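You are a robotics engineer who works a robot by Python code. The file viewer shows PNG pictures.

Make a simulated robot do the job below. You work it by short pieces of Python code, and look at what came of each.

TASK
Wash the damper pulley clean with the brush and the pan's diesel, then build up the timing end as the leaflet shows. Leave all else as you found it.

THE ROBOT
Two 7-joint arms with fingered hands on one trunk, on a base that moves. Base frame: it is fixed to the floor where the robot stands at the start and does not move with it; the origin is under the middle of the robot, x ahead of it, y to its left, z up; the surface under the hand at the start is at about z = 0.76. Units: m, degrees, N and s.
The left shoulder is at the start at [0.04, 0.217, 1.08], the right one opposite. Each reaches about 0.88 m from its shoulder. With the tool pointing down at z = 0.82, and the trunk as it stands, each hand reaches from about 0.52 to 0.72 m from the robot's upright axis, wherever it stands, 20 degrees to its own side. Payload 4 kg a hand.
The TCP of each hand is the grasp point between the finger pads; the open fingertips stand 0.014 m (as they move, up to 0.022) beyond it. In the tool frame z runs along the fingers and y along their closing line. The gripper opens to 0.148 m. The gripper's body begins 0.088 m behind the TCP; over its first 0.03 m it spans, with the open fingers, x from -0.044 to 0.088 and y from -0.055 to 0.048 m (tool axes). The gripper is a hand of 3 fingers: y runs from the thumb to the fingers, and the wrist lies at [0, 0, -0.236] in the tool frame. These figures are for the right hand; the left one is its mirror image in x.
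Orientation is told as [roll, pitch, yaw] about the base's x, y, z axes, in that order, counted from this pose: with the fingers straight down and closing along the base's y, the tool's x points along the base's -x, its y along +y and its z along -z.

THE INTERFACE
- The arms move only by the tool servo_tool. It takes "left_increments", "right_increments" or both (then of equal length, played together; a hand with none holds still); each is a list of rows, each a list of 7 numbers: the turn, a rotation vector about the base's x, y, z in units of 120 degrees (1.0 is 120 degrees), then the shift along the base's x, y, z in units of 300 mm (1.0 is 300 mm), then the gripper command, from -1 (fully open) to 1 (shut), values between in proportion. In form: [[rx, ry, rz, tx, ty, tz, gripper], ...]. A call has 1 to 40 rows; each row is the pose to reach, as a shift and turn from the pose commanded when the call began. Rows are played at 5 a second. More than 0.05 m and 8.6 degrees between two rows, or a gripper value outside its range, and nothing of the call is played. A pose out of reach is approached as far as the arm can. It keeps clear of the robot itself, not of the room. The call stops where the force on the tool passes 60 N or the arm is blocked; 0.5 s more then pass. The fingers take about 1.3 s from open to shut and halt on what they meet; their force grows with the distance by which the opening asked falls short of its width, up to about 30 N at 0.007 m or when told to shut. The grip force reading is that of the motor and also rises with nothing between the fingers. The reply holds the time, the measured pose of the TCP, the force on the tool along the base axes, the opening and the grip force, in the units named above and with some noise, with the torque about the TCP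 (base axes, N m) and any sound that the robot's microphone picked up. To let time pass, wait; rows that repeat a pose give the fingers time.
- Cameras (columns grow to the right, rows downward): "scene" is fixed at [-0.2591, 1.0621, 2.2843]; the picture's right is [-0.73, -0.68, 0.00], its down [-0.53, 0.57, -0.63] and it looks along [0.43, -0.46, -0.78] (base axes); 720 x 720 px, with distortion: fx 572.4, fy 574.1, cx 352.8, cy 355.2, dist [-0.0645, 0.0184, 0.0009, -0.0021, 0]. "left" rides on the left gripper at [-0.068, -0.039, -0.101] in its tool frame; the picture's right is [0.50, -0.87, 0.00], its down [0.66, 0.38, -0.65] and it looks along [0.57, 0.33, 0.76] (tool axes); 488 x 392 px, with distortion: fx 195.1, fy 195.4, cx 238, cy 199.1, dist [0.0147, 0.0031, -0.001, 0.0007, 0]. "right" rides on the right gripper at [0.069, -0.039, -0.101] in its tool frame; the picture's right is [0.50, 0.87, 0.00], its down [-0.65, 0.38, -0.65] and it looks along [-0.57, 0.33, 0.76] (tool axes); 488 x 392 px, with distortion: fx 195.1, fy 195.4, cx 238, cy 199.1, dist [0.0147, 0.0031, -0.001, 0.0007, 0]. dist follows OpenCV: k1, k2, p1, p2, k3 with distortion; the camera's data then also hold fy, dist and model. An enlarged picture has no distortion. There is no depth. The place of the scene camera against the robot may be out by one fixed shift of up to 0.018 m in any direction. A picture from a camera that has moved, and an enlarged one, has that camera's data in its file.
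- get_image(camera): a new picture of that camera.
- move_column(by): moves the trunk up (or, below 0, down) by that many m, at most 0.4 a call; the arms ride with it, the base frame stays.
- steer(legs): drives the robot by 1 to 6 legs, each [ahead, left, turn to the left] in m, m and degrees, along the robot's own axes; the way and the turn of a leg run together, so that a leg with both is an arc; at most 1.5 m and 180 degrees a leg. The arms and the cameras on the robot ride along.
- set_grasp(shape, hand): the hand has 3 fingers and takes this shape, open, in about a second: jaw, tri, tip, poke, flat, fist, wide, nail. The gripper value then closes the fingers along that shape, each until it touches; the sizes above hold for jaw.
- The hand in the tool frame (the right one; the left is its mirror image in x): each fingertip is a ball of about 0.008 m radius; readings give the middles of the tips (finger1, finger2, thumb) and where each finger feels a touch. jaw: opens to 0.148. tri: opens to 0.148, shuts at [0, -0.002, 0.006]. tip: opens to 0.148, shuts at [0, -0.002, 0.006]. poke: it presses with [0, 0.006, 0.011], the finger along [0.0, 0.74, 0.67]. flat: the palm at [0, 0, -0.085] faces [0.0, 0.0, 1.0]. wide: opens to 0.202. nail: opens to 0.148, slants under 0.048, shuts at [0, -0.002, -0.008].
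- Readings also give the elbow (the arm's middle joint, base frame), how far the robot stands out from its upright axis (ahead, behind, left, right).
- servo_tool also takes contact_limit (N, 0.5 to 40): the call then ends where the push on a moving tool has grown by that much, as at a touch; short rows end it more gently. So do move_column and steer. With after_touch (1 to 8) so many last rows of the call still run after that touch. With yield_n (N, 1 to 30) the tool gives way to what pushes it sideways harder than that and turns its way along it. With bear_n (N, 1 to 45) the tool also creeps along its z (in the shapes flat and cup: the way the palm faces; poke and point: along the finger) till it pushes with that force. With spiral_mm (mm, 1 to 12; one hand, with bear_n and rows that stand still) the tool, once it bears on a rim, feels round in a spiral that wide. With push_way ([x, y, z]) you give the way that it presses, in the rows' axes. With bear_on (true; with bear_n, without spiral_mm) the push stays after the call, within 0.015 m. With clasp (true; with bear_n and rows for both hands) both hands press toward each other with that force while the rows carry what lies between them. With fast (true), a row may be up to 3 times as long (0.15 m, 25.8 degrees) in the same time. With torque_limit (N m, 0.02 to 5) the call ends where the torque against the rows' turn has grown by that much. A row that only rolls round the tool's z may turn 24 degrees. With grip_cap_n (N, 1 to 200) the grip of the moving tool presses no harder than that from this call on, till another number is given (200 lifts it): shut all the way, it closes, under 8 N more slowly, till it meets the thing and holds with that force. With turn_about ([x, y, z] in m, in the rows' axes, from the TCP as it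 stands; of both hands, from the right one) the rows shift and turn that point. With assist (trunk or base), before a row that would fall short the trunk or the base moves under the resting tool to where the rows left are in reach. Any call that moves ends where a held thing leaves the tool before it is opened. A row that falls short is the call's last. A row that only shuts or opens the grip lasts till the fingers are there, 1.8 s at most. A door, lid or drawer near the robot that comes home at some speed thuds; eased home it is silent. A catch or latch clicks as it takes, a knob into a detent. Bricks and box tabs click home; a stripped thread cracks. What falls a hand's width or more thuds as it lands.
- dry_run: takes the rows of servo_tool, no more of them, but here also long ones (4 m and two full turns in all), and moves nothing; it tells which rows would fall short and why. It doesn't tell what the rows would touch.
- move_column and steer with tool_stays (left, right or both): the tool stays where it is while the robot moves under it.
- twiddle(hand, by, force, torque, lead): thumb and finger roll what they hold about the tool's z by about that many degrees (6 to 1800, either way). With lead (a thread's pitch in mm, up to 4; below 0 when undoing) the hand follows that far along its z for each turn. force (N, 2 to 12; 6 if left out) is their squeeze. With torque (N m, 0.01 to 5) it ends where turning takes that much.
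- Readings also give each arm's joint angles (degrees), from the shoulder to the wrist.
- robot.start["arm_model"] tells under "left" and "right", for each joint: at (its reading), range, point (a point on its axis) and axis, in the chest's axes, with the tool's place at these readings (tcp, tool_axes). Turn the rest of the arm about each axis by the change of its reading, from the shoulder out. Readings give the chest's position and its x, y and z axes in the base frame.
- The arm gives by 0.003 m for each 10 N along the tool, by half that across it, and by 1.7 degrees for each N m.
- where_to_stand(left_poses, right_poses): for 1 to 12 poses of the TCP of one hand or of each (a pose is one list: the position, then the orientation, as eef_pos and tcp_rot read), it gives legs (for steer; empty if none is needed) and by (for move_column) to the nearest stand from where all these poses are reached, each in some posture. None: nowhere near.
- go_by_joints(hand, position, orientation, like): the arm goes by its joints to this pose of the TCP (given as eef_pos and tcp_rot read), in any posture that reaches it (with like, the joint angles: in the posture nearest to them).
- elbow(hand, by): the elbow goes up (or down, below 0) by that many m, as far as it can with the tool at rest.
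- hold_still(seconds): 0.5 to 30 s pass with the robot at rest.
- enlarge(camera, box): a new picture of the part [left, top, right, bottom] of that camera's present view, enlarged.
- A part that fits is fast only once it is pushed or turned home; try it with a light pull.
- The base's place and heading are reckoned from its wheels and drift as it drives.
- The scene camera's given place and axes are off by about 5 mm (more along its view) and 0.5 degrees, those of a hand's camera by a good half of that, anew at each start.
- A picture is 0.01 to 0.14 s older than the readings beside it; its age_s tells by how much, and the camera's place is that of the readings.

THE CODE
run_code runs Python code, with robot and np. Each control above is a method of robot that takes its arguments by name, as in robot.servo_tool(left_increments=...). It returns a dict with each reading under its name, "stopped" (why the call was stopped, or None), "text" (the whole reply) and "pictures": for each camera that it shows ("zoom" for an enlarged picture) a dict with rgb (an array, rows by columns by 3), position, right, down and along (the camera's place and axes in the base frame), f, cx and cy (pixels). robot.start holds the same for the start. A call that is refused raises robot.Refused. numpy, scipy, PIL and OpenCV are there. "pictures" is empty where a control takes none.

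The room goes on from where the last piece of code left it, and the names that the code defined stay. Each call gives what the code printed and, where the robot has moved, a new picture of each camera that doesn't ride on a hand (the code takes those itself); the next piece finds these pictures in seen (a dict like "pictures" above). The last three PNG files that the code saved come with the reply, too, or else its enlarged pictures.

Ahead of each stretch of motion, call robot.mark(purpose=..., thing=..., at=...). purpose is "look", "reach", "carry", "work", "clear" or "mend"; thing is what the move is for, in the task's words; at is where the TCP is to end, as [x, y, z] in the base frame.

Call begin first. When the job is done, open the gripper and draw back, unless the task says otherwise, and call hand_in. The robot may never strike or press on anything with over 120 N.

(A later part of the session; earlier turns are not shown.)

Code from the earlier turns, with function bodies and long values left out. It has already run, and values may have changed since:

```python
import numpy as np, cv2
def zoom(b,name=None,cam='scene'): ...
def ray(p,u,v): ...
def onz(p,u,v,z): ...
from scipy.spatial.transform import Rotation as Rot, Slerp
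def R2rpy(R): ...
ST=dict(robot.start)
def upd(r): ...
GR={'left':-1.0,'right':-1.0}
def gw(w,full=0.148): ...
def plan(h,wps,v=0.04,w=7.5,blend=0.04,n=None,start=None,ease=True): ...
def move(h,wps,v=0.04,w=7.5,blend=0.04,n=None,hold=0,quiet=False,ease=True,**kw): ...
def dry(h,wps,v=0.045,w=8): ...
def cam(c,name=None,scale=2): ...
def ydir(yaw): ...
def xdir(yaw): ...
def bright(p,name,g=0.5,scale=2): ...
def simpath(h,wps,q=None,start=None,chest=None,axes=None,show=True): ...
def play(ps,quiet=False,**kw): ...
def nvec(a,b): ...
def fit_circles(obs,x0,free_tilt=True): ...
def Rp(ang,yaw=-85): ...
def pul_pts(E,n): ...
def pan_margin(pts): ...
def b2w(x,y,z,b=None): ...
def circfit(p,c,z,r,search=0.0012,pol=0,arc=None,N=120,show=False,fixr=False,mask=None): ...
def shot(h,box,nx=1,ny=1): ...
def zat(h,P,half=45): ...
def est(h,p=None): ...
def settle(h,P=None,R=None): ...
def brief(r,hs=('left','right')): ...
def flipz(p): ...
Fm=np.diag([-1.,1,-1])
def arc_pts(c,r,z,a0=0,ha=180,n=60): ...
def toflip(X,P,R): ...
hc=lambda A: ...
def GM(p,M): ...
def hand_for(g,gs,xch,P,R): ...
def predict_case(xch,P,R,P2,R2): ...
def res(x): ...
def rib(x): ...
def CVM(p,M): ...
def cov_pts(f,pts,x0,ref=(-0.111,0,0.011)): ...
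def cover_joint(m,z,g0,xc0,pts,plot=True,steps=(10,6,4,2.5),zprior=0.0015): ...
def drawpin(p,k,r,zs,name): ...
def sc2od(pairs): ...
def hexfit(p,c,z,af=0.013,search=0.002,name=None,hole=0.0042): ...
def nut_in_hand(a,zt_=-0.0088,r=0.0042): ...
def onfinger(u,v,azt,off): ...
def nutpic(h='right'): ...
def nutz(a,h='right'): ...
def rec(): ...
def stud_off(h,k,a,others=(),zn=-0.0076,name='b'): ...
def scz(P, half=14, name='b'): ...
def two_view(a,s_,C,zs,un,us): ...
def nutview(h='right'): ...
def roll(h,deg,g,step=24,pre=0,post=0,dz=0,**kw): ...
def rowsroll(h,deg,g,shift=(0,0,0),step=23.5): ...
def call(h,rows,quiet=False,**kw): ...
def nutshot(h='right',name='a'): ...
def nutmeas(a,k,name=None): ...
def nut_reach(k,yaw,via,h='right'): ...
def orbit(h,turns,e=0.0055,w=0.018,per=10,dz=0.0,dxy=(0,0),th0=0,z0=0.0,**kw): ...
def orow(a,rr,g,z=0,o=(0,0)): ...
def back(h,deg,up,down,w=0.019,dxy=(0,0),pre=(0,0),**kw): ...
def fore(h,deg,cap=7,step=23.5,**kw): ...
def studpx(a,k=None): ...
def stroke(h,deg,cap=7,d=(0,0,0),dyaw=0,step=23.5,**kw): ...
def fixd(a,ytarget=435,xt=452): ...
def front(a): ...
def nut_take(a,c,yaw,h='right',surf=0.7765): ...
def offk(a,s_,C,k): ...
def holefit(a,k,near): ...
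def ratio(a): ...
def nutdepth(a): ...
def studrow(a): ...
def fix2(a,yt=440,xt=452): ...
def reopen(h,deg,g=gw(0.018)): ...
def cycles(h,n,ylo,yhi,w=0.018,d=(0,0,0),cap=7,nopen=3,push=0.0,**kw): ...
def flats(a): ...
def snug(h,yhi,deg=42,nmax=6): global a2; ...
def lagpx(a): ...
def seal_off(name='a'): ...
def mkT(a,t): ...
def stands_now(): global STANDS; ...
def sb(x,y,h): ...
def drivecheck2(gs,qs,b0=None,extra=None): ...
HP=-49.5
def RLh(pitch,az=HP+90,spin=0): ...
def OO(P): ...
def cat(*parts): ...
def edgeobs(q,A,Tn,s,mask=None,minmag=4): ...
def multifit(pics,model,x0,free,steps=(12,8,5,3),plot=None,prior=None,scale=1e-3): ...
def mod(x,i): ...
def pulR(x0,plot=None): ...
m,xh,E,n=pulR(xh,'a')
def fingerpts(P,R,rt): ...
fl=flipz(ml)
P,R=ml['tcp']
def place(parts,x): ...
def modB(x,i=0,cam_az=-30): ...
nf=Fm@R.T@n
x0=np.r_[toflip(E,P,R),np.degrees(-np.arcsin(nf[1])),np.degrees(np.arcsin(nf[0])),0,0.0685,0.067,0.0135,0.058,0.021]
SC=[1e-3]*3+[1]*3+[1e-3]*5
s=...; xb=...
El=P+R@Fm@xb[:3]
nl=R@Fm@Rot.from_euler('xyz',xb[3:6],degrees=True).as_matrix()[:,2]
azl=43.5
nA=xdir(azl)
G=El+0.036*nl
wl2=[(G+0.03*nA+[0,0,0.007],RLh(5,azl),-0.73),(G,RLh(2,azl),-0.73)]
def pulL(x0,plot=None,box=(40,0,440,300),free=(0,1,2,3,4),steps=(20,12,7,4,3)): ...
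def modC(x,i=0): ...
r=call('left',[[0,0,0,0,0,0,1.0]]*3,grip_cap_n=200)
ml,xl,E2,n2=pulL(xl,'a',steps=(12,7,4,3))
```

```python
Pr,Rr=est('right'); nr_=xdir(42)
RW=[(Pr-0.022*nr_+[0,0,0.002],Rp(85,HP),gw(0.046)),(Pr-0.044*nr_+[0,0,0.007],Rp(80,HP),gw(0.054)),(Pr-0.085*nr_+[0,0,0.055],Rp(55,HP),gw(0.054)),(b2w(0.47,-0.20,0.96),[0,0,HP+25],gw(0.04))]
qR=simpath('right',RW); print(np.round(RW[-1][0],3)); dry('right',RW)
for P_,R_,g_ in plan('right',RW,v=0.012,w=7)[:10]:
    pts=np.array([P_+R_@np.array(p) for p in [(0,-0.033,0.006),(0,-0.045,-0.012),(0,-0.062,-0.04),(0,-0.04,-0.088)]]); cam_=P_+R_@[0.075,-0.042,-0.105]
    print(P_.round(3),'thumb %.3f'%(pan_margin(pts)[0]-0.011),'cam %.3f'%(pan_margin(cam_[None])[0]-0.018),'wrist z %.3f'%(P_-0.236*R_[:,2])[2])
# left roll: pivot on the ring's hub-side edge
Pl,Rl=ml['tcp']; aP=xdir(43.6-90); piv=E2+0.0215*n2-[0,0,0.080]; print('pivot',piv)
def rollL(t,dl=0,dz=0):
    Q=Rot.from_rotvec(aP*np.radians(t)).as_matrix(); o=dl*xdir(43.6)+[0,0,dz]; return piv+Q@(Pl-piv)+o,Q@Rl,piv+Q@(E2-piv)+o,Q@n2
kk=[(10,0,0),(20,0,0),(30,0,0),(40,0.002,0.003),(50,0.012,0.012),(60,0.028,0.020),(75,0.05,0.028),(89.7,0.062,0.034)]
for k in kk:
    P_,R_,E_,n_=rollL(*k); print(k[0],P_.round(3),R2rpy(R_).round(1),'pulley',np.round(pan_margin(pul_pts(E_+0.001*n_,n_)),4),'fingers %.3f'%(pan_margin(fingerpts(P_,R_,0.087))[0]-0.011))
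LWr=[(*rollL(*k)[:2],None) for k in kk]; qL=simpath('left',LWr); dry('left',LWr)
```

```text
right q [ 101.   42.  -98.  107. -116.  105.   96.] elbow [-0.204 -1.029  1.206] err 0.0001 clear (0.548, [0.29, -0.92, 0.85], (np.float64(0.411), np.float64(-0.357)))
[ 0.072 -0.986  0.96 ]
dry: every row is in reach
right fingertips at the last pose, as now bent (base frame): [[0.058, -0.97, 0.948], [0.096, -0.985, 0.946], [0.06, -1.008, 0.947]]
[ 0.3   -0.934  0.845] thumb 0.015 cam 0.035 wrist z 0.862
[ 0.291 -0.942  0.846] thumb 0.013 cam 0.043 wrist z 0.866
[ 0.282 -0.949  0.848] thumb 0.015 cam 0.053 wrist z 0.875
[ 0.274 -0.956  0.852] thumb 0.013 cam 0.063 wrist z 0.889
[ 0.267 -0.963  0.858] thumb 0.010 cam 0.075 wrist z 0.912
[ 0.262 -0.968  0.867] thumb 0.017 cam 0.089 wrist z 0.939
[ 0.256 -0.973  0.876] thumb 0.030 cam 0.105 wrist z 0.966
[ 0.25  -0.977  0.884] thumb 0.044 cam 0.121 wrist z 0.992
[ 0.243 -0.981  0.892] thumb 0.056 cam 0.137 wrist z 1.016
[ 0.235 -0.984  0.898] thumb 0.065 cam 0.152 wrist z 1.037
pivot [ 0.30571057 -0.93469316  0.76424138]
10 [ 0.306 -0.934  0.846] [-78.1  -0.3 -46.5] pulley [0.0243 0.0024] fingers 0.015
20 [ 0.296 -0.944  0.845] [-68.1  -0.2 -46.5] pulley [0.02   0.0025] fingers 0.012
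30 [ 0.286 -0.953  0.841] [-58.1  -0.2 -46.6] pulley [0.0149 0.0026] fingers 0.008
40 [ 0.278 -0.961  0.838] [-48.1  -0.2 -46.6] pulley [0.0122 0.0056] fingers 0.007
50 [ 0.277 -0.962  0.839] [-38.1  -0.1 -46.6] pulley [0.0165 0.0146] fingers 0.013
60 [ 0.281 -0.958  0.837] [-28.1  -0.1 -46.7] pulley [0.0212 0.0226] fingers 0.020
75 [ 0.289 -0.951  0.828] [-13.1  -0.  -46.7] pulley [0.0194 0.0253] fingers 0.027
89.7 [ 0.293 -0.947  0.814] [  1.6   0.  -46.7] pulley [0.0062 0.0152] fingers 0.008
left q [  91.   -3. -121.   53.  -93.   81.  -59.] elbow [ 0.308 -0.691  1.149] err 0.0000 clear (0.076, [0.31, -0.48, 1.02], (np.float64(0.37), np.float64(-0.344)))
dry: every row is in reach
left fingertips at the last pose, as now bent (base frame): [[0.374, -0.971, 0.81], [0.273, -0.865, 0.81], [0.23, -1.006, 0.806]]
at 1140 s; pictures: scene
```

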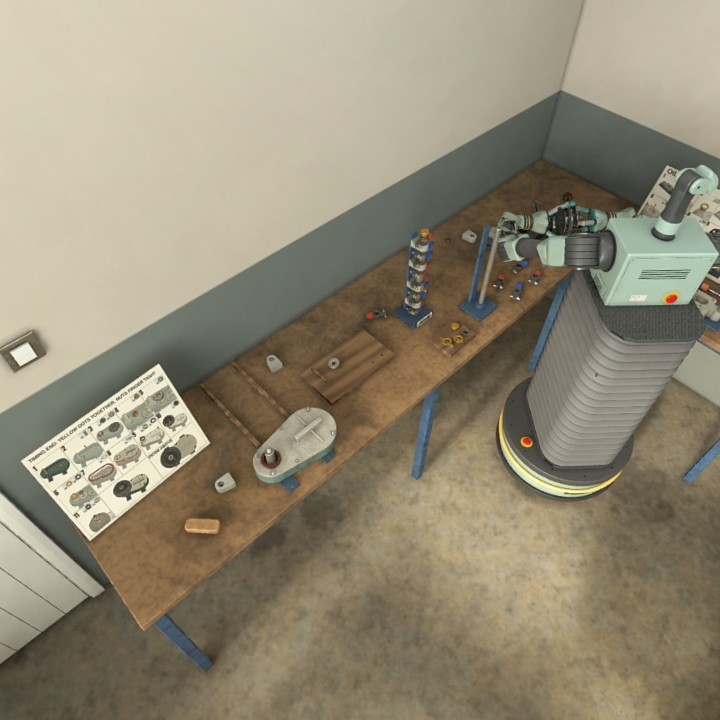

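```python
robot.mark(purpose='clear',thing='damper pulley',at=RW[-1][0].round(3).tolist())
r=call('right',[[0,0,0,0,0,0,gw(0.046)]]); brief(r,('left',))
Pr,Rr=est('right'); settle('right',Pr,Rr)
ps=plan('right',[(Pr-0.022*nr_+[0,0,0.002],Rp(85,HP),gw(0.046)),(Pr-0.044*nr_+[0,0,0.008],Rp(80,HP),gw(0.054))],v=0.012,blend=0.005,ease=False)
GR['right']=gw(0.054)
ps+=plan('right',[(Pr-0.085*nr_+[0,0,0.058],Rp(55,HP),gw(0.054)),(b2w(0.47,-0.20,0.96),[0,0,HP+25],gw(0.04))],v=0.035,w=8,blend=0.03,start=ps[-1][:2])
r=play({'right':ps}); brief(r,('left',)); print(r['left_fingertips'],r.get('left_touch'))
ml,xl,E2,n2=pulL(xl,None,steps=(12,7,4,3))
pr=cam('right','a',2)
```

```text
t=1142.5 stop=None
 right P=[0.3045, -0.932, 0.8452] rot=[86.8, 0.0, -49.2] F=[1.9, -3.6, -2.6] T=[-0.01, -0.07, 0.05] w=0.0461 gf=0.0
 | right_mean force: [0.86, -0.86, -2.3]
 | right_touch: [[0.0444, 0.0252, -0.0059], -, -]
 | stops so far: 3, the hardest at 83 N
t=1142.5 stop=None
 left P=[0.3166, -0.9233, 0.8451] rot=[-87.9, -0.4, -46.7] F=[2.2, 2.7, 1.5] T=[-0.13, -0.19, -0.04] w=0.1477 gf=30.1
 | left_mean force: [1.85, 1.54, 1.08]
 | left_touch: [[-0.0693, 0.0402, -0.0094], [0.0692, 0.0384, -0.0081], [-0.0004, -0.0804, -0.0107]]
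 | stops so far: 3, the hardest at 83 N
t=1147.2 stop=None
 right P=[0.0715, -0.9823, 0.9513] rot=[-1.6, -0.3, -24.5] F=[0.7, -0.1, 0.8] T=[0.05, 0.02, -0.03] w=0.0398 gf=0.0
 | stops so far: 3, the hardest at 83 N
t=1147.2 stop=None
 left P=[0.3168, -0.9235, 0.845] rot=[-87.9, -0.2, -46.8] F=[3.4, 1.0, 0.6] T=[-0.01, -0.07, -0.02] w=0.1477 gf=30.3
 | left_touch: [[-0.069, 0.0399, -0.0095], [0.0688, 0.0387, -0.0077], [-0.0018, -0.08, -0.0121]]
 | stops so far: 3, the hardest at 83 N
[[-0.0736, 0.0415, 0.0035], [0.0724, 0.0414, 0.0029], [0.0001, -0.0865, 0.0018]] [[-0.069, 0.0399, -0.0095], [0.0688, 0.0387, -0.0077], [-0.0018, -0.08, -0.0121]]
in hand [ 0.0001 -0.0016 -0.0364] [-1.81  0.01] n [188] med 0.43 good 0.80 
 hub end [ 0.29   -0.9502  0.8446] tilt 90.2 az 43.4
at 1147 s; pictures: scene, a.png
```

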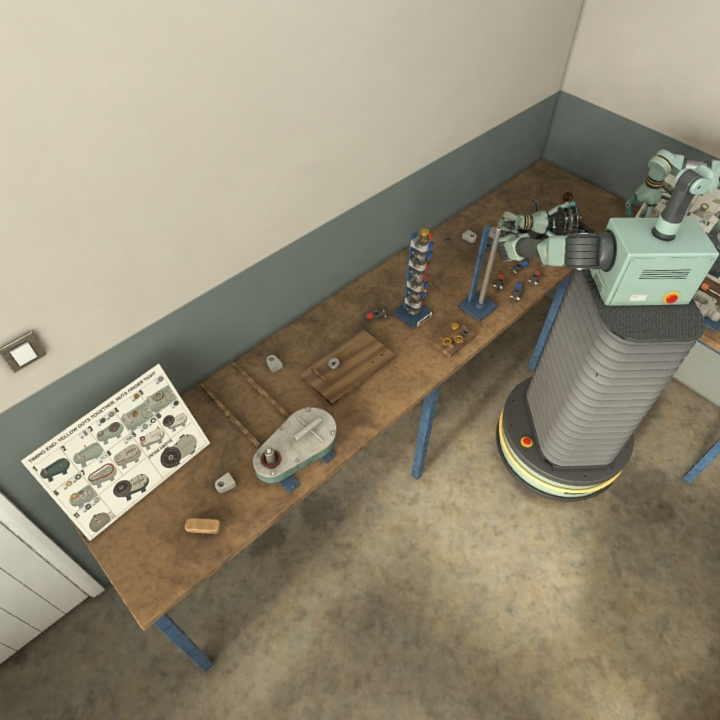

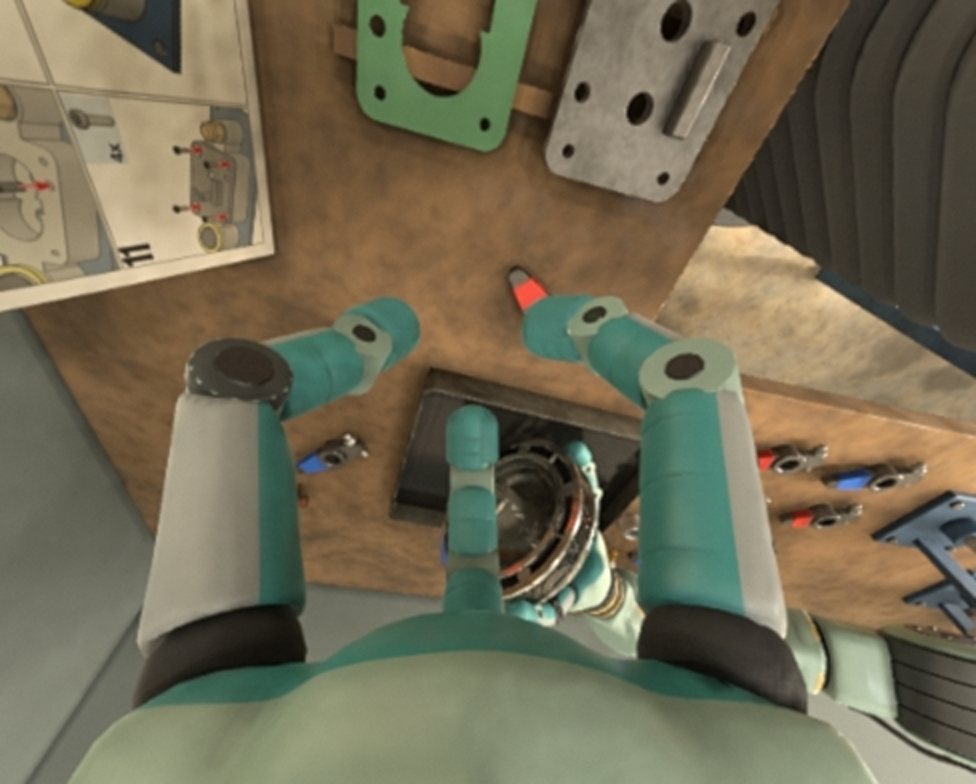

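```python
Pl,Rl=ml['tcp']; settle('left',Pl,Rl); aP=xdir(43.4-90); piv=E2+0.0215*n2-[0,0,0.080]
robot.mark(purpose='work',thing='damper pulley (turn it over)',at=rollL(89.8,0.088,0.045)[0].round(3).tolist())
kk=[(10,0,0),(20,0,0.0003),(30,0.0005,0.001),(38,0.002,0.004),(47,0.009,0.011)]
r=move('left',[(*rollL(*k)[:2],None) for k in kk],v=0.008,w=4.5,blend=0.004); print(r['left_fingertips'])
ml,xl2,E3,n3=pulL(xl,'a',steps=(20,12,7,4,3)); print(np.round(pan_margin(pul_pts(E3+0.001*n3,n3)),4))
```

```text
t=1150.0 stop=None
 left P=[0.2743, -0.9631, 0.8325] rot=[-40.7, 0.4, -46.8] F=[0.2, 0.2, -19.1] T=[0.07, -0.02, 0.03] w=0.1531 gf=29.9
 | left_touch: [[-0.0697, 0.0423, -0.0094], [0.07, 0.0414, -0.0079], [0.0005, -0.0769, -0.0096]]
 | stops so far: 3, the hardest at 83 N
[[-0.074, 0.0456, 0.0026], [0.0754, 0.0445, 0.0027], [-0.0003, -0.0812, 0.0045]]
in hand [-0.0004  0.0021 -0.0377] [-0.77  0.11] n [193] med 0.32 good 0.82 
 hub end [ 0.2576 -0.9789  0.8033] tilt 138.5 az 42.9
[0.0088 0.0045]
at 1150 s; pictures: scene, a.png
```

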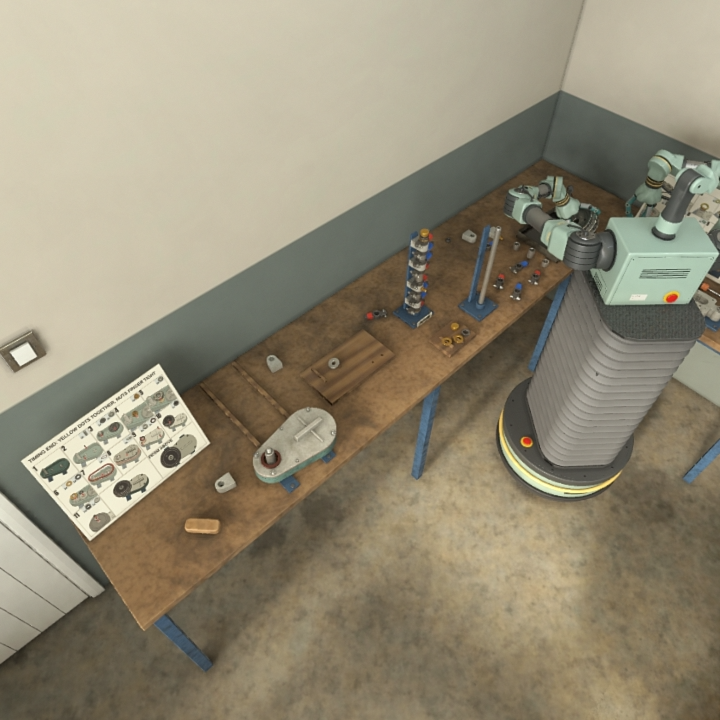

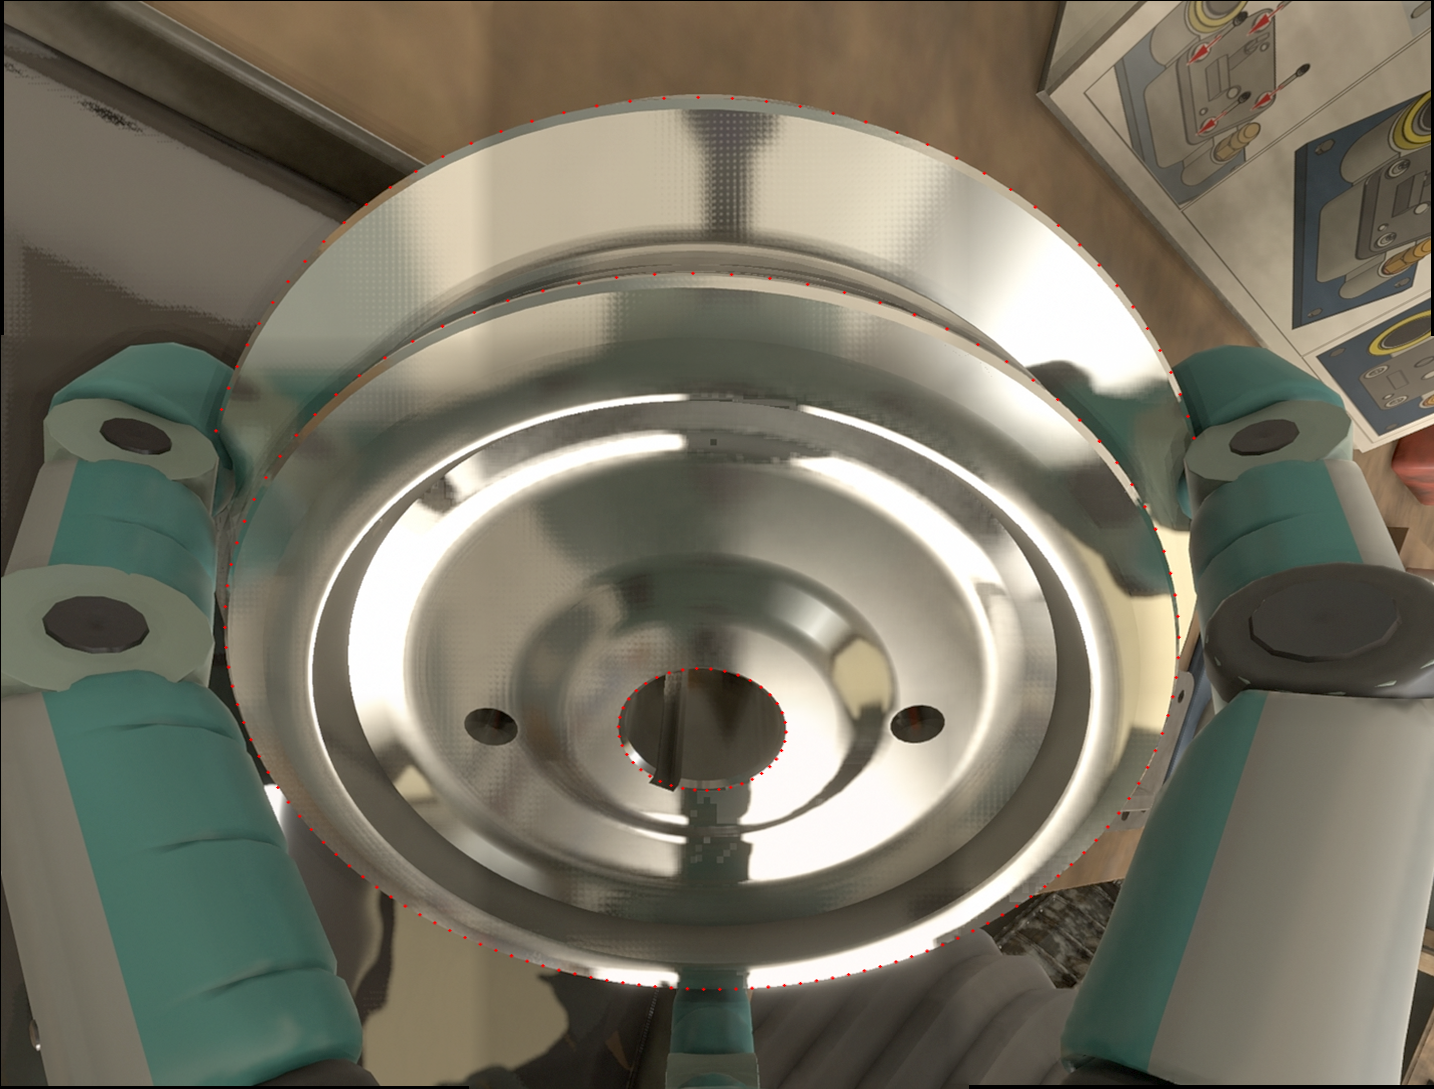

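```python
settle('left',*ml['tcp'])
kk=[(53,0.016,0.017),(62,0.036,0.025),(75,0.062,0.034),(88.6,0.086,0.043)]
r=move('left',[(*rollL(*k)[:2],None) for k in kk],v=0.010,w=5,blend=0.004,hold=2); print(r['left_fingertips'],r['left_joint angles'])
ml,xl3,E3,n3=pulL(xl2,'a',steps=(20,12,7,4,3)); print(np.round(pan_margin(pul_pts(E3+0.001*n3,n3)),4))
zr=zat('right',E3+[0,0,0.02],60); bright(zr,'b',0.7,1.5)
```

```text
t=1152.6 stop=None
 left P=[0.3094, -0.9277, 0.8242] rot=[0.2, 0.0, -47.0] F=[0.3, 0.7, -17.6] T=[-0.03, 0.01, 0.02] w=0.1521 gf=29.6
 | left_mean force: [0.07, -0.24, -16.71]
 | left_touch: [[-0.0688, 0.0424, -0.006], [0.0704, 0.0409, -0.0058], [0.0008, -0.078, -0.0092]]
 | stops so far: 3, the hardest at 83 N
[[-0.0745, 0.0445, 0.0029], [0.0738, 0.0441, 0.0029], [0.0009, -0.0833, 0.0036]] [94.0, 4.1, -118.6, 64.1, -95.7, 78.6, -54.3]
in hand [-0.0009  0.0014 -0.0398] [-1.71 -0.11] n [193] med 0.25 good 0.81 
 hub end [ 0.31   -0.9279  0.7846] tilt 178.3 az 48.2
[0.0156 0.0221]
at 1153 s; pictures: scene, a.png, b.png
```

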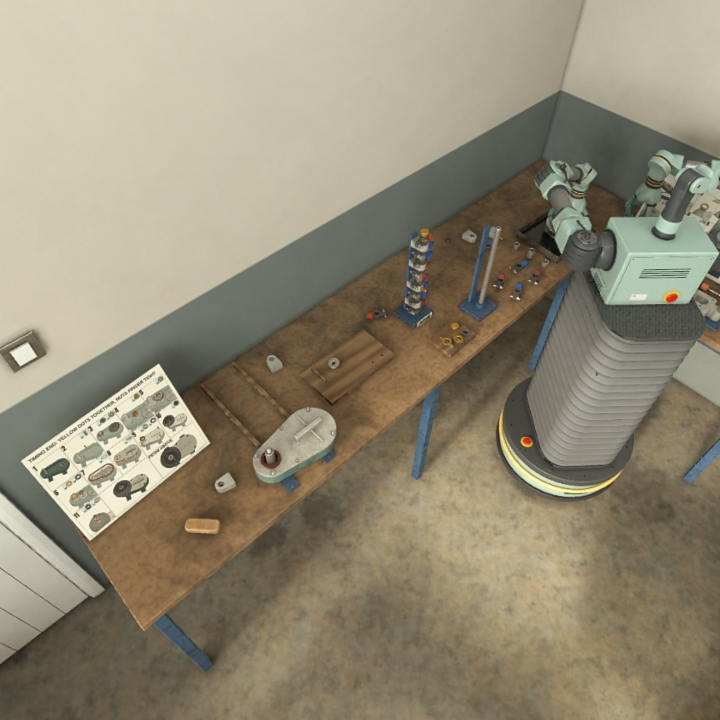

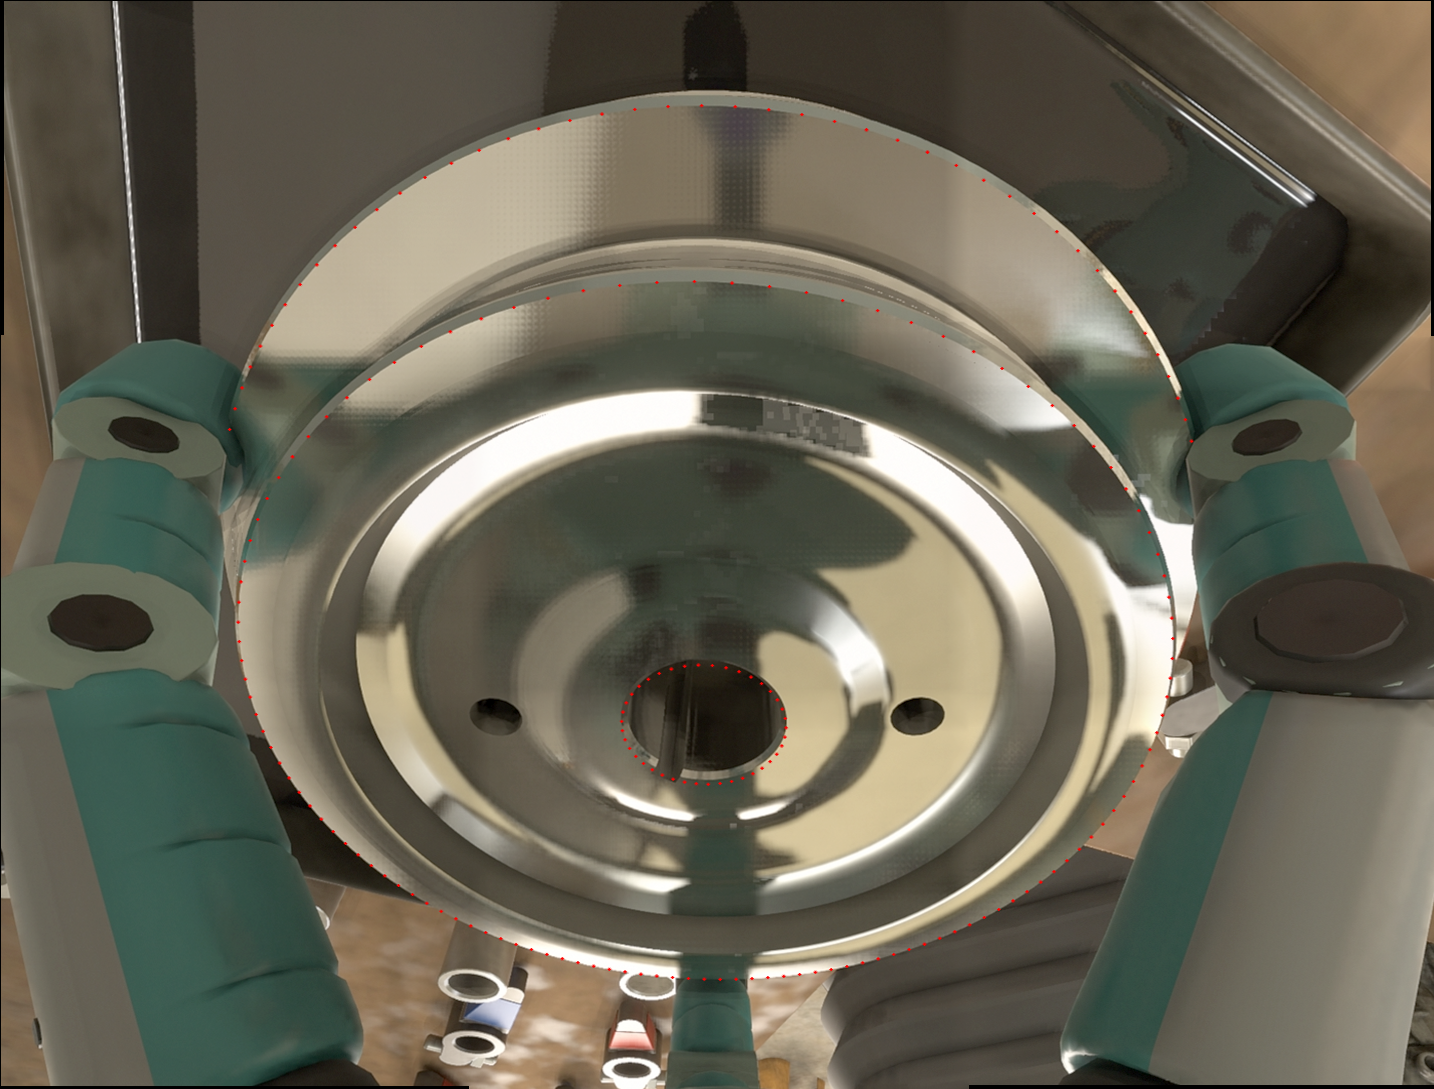

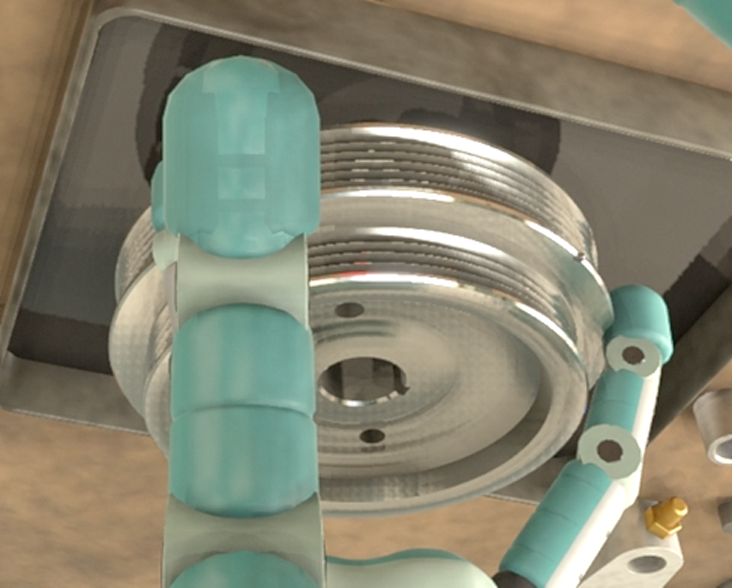

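```python
def holes(p):
    f=flipz(p); o=[]
    for az in (60,240):
        c0=xl3[:3]+0.034*xdir(az); z=xl3[2]+0.054
        try: c_,r_,q_=circfit(f,c0,z,0.004,0.003); o.append((np.round(c_[:2]*1e3,2).tolist(),round(r_*1e3,2),q_))
        except Exception as e: o.append(None)
    return o
fl=flipz(ml); print(onz(fl,495,717,xl3[2]+0.054)-xl3[:3],onz(fl,917,716,xl3[2]+0.054)-xl3[:3])
def slip(a,b,box):
    A=cv2.cvtColor(np.asarray(a['rgb']),cv2.COLOR_RGB2GRAY).astype(np.float32); B=cv2.cvtColor(np.asarray(b['rgb']),cv2.COLOR_RGB2GRAY).astype(np.float32)
    l,t,r_,b_=box; return np.round(cv2.phaseCorrelate(A[t:b_,l:r_].copy(),B[t:b_,l:r_].copy(),cv2.createHanningWindow((r_-l,b_-t),cv2.CV_32F))[0],2)
m0=shot('left',[40,0,440,300],3,3)
r=upd(robot.hold_still(seconds=3)); brief(r,('left',))
m1=shot('left',[40,0,440,300],3,3)
for bx in [(440,670,560,770),(860,670,980,770),(600,640,810,800)]: print(slip(ml,m0,bx),slip(m0,m1,bx))
```

```text
[0.01777657 0.0329162  0.054     ] [-0.01810604 -0.03032898  0.054     ]
t=1155.6 stop=None
 left P=[0.3058, -0.9308, 0.8405] rot=[-0.2, -0.5, -47.0] F=[-8.3, 2.4, 8.3] T=[-0.1, -0.01, 0.01] w=0.0780 gf=30.2
 | left_mean force: [-4.47, 0.54, -3.68]
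 | left_touch: [[-0.0344, 0.0225, 0.0151], [0.0329, 0.0211, 0.0065], [-0.0023, -0.0492, 0.0065]]
 | stops so far: 3, the hardest at 83 N
[-0.05  0.03] [-18.48  23.06]
[-0.03  0.06] [-39.25   6.28]
[ 0.01 -0.  ] [-20.2    2.17]
at 1156 s; pictures: scene, 2268_zoom.png, 2269_zoom.png, 2270_zoom.png
```

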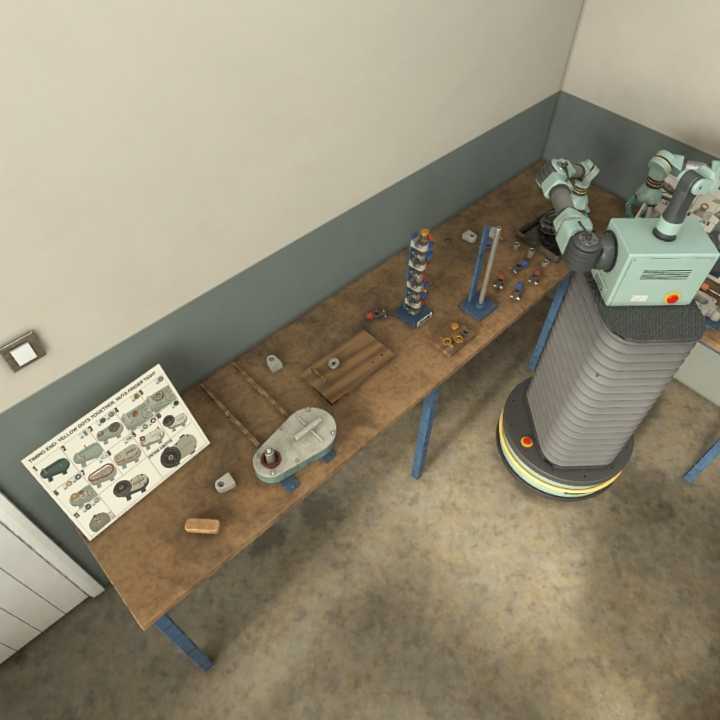

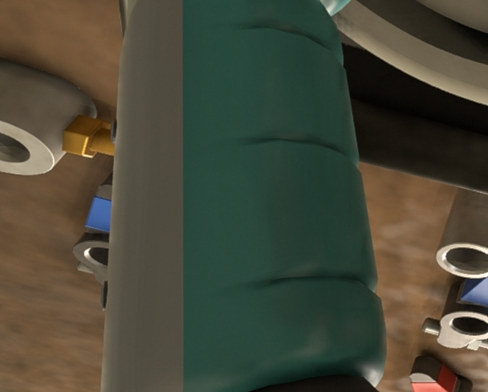

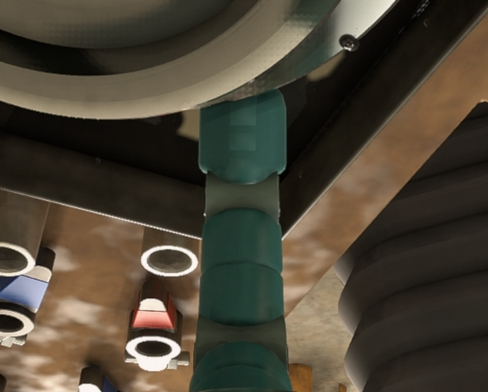

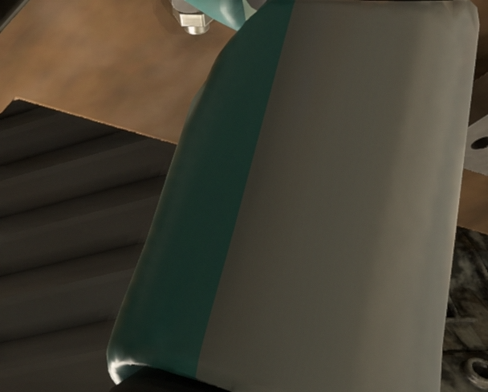

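```python
print(ST['text'])
bright(m1,'a',0.7,1)
zr=zat('right',E3+[0,0,0.02],70); bright(zr,'b',0.7,2)
zs=zoom([505,190,605,275],'c')
```

```text
t: 1155.6
left_eef_pos: [0.3058, -0.9308, 0.8405]
left_tcp_rot: [-0.2, -0.5, -47.0]
left_ft_force: [-8.3, 2.4, 8.3]
left_mean force: [-4.47, 0.54, -3.68]
left_ft_torque: [-0.1, -0.01, 0.01]
left_gripper_width: 0.078
left_gripper_force: 30.2
left_shape: wide
left_fingertips: [[-0.0351, 0.021, 0.006], [0.0372, 0.0221, 0.0045], [-0.0002, -0.0532, 0.0061]]
left_touch: [[-0.0344, 0.0225, 0.0151], [0.0329, 0.0211, 0.0065], [-0.0023, -0.0492, 0.0065]]
left_joint angles: [95.1, 4.0, -118.1, 63.9, -95.2, 79.4, -54.9]
left_elbow: [0.3428, -0.6678, 1.1753]
right_eef_pos: [0.0702, -0.9832, 0.9502]
right_tcp_rot: [-1.5, -0.3, -24.5]
right_ft_force: [-0.3, -0.1, 0.9]
right_mean force: [-0.12, -0.06, 0.23]
right_ft_torque: [-0.02, -0.01, -0.02]
right_gripper_width: 0.0398
right_gripper_force: 0.0
right_shape: jaw
right_fingertips: [[0.0241, 0.0134, 0.006], [-0.0245, 0.0135, 0.0064], [-0.0005, -0.029, 0.0058]]
right_joint angles: [100.6, 41.4, -98.6, 109.7, -117.7, 104.9, 99.6]
right_elbow: [-0.2047, -1.0309, 1.2054]
trunk travel left (down, up): [-0.326, 0.179]
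robot x, y, heading: [-0.0829, -0.4989, -49.3]
stands out: [0.679, 0.276, 0.293, 0.505]
chest position: [-0.085, -0.5, 1.1545]
chest axes: [[0.6509, -0.7592, -0.0029], [0.7592, 0.6509, 0.0018], [0.0005, -0.0034, 1.0]]
stops so far: 3, the hardest at 83 N
at 1156 s; pictures: a.png, b.png, c.png
```

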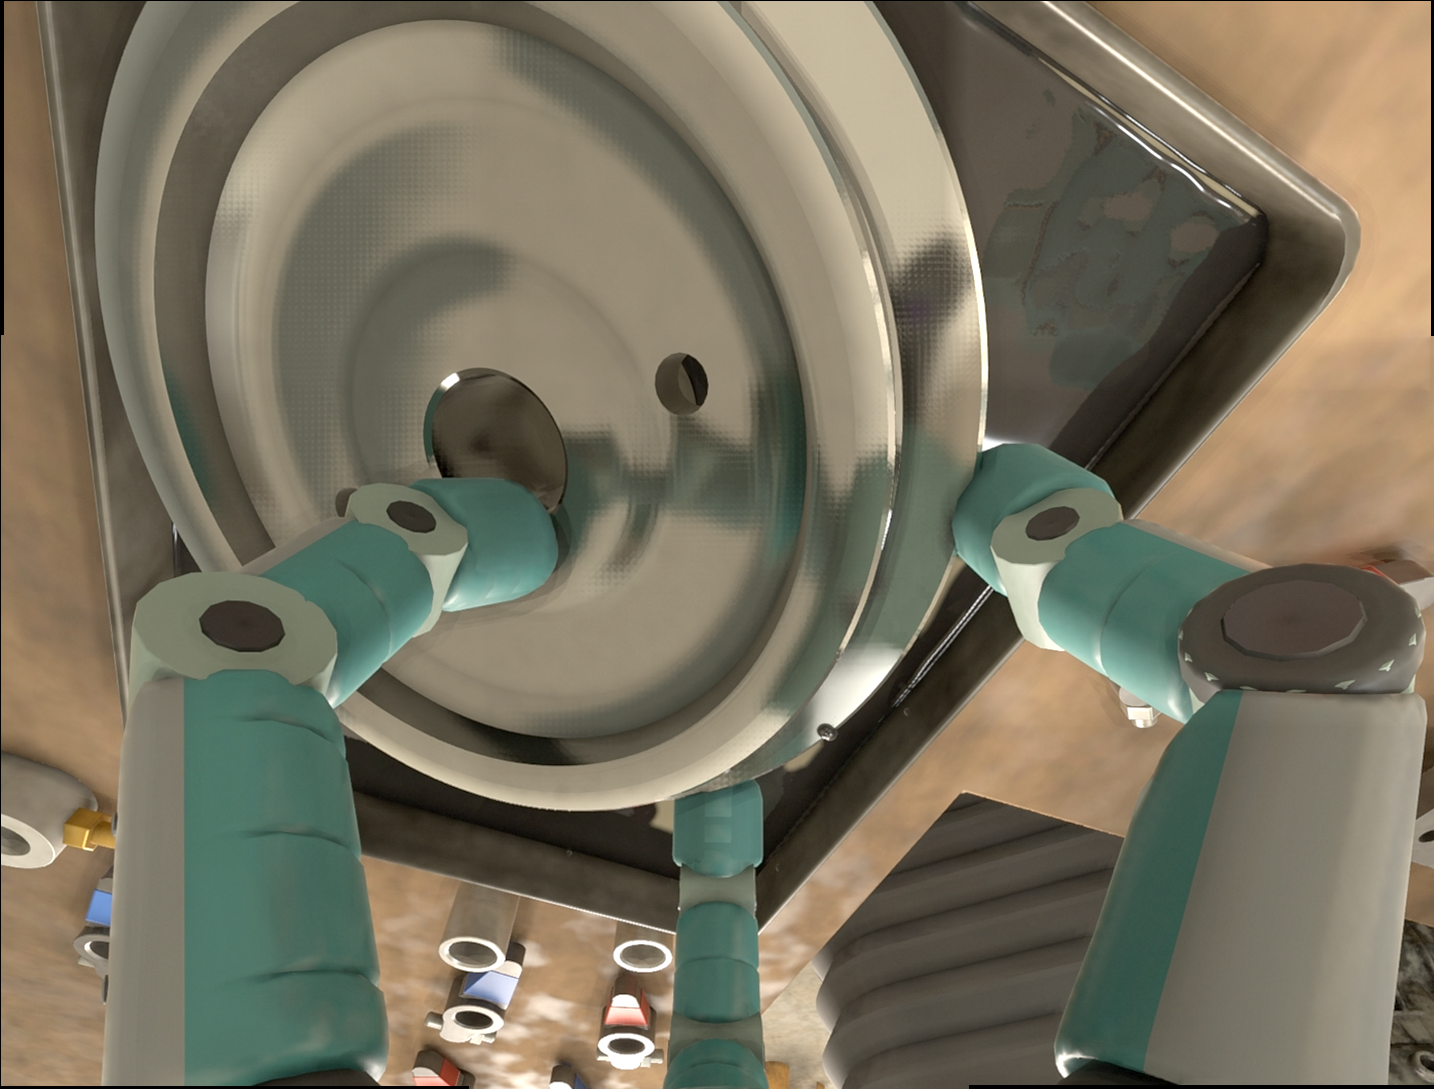

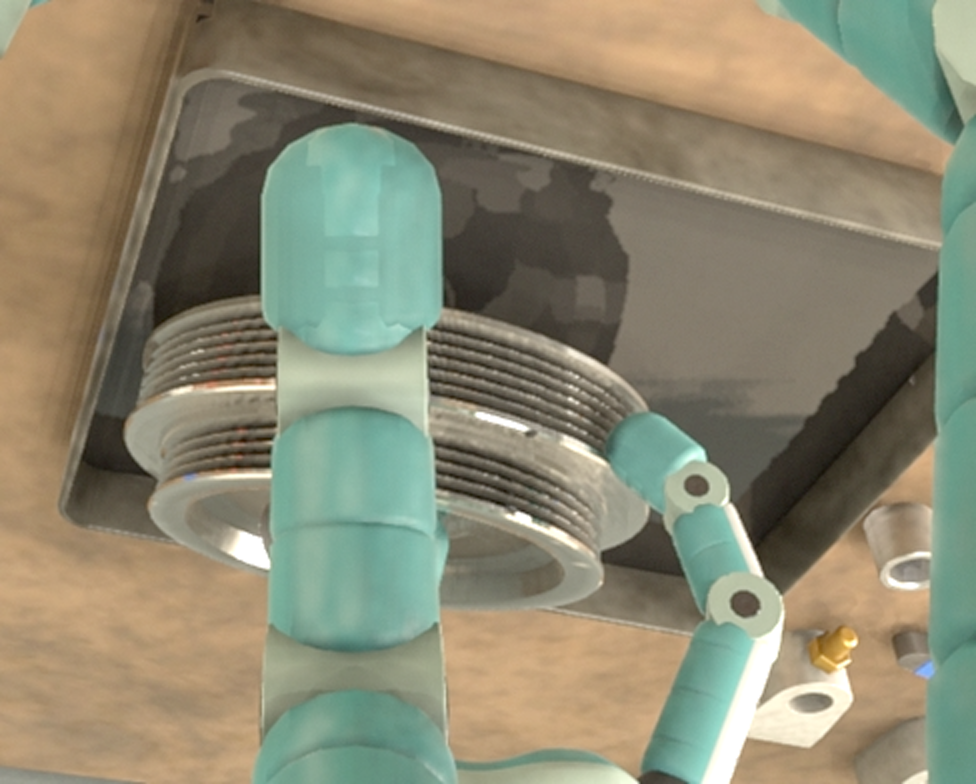

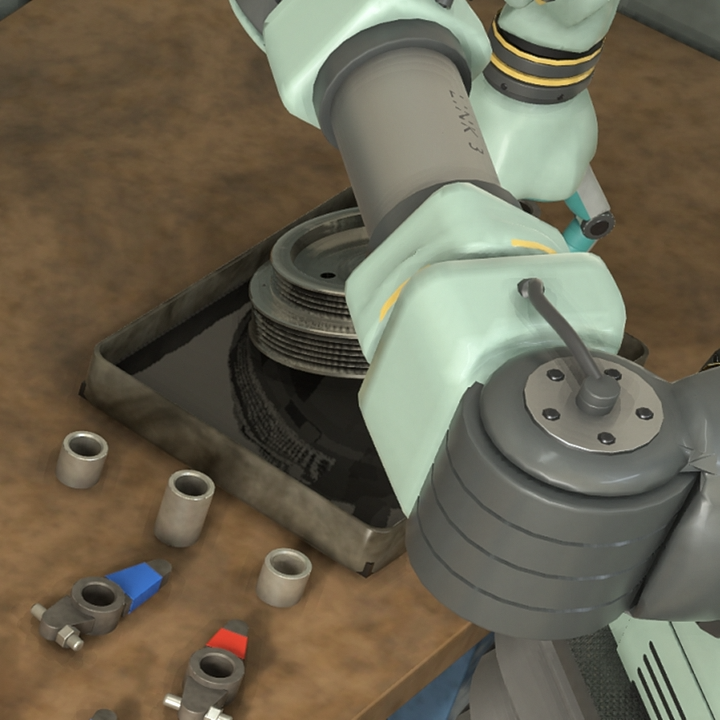

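```python
f1=flipz(m1); P,R=m1['tcp']
def modD(x,i=0): return place([arc_pts([0,0],x[6],x[7],n=150),arc_pts([0,0],0.080,0.047,a0=-110,ha=60,n=150),arc_pts([0,0],x[8],x[9],n=40)],x)
obs=[(f1,u,v,0.0679,0.0668) for u,v in [(97,240),(128,60),(200,540),(380,745),(560,808),(740,765),(870,620),(902,430),(870,220),(770,40)]]+[(f1,u,v,0.0139,0.057) for u,v in [(480,368),(424,430),(567,460)]]+[(f1,u,v,0.080,0.047) for u,v in [(990,380),(960,180),(880,20),(900,660)]]
x_,e=fit_circles(obs,[0.03,0.0,-0.06,0.3,0.1]); nf=nvec(*x_[3:5]); print(x_,e.round(4))
x0=np.r_[x_[:3],np.degrees(-np.arcsin(nf[1])),np.degrees(np.arctan2(nf[0],nf[2])),0,xb[6:]]
xd,s=multifit([f1],modD,x0,(0,1,2,3,4),steps=(10,6,4,3),plot=('a',),scale=SC); print(xd[:5].round(4),s)
Rg=Rot.from_euler('xyz',xd[3:6],degrees=True).as_matrix(); E4=P+R@Fm@xd[:3]; n4=R@Fm@Rg[:,2]
print('hub end',E4.round(4),'tilt',np.degrees(np.arccos(n4[2])).round(1),'az',np.degrees(np.arctan2(n4[1],n4[0])).round(1),'margin',np.round(pan_margin(pul_pts(E4+0.001*n4,n4)),4))
for t in ST['left_touch']:
    X=Rg.T@(Fm@np.array(t)-xd[:3]); print('touch r %.4f s %.4f'%(np.hypot(*X[:2]),X[2]))
def joint(f,u,v,az,side,hw=0.0085):
    o,d=ray(f,u,v); nn=ydir(az); X=o+d*(side*hw-o@nn)/(d@nn); return np.round([X@xdir(az),X[2]],4)
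fl=flipz(ml)
print('loaded ring: finger DIP',joint(fl,143,433,30,-1),'PIP',joint(fl,100,621,30,-1,0.0095),' tip (0.0860,-0.003)')
print('loaded ring: thumb DIP',joint(fl,1266,436,-90,1),'PIP',joint(fl,1330,622,-90,1,0.0105),' tip (0.0833,-0.0036)')
print('open 0.175: finger DIP',joint(fl,58,413,30,-1),'PIP',joint(fl,25,622,30,-1,0.0095),' tip (0.0947,+0.002)')
print('now: finger DIP',joint(f1,410,516,30,-1),'PIP',joint(f1,242,622,30,-1,0.0095),' tip (0.041..0.043,-0.005)')
```

```text
[ 0.02926459  0.00907323 -0.06960399  0.3094559   0.1504786 ] [ 0.0004 -0.0003 -0.0033 -0.      0.0002  0.0001  0.0011  0.0002  0.0007
  0.0003 -0.      0.0005 -0.0008 -0.0001 -0.0002 -0.0007 -0.0003]
[ 2.95000e-02  9.50000e-03 -6.90000e-02 -8.34570e+00  1.75455e+01] n [167] med 0.28 good 0.86
hub end [ 0.3331 -0.9467  0.772 ] tilt 18.9 az -19.5 margin [0.0075 0.0038]
touch r 0.0127 s 0.0543
touch r 0.0785 s 0.0421
touch r 0.0794 s 0.0424
loaded ring: finger DIP [0.0825 0.0217] PIP [0.0694 0.0522]  tip (0.0860,-0.003)
loaded ring: thumb DIP [0.0808 0.0194] PIP [0.0686 0.0525]  tip (0.0833,-0.0036)
open 0.175: finger DIP [0.0891 0.0249] PIP [0.0732 0.0552]  tip (0.0947,+0.002)
now: finger DIP [0.0541 0.0137] PIP [0.0606 0.0459]  tip (0.041..0.043,-0.005)
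at 1156 s; pictures: a.png
```

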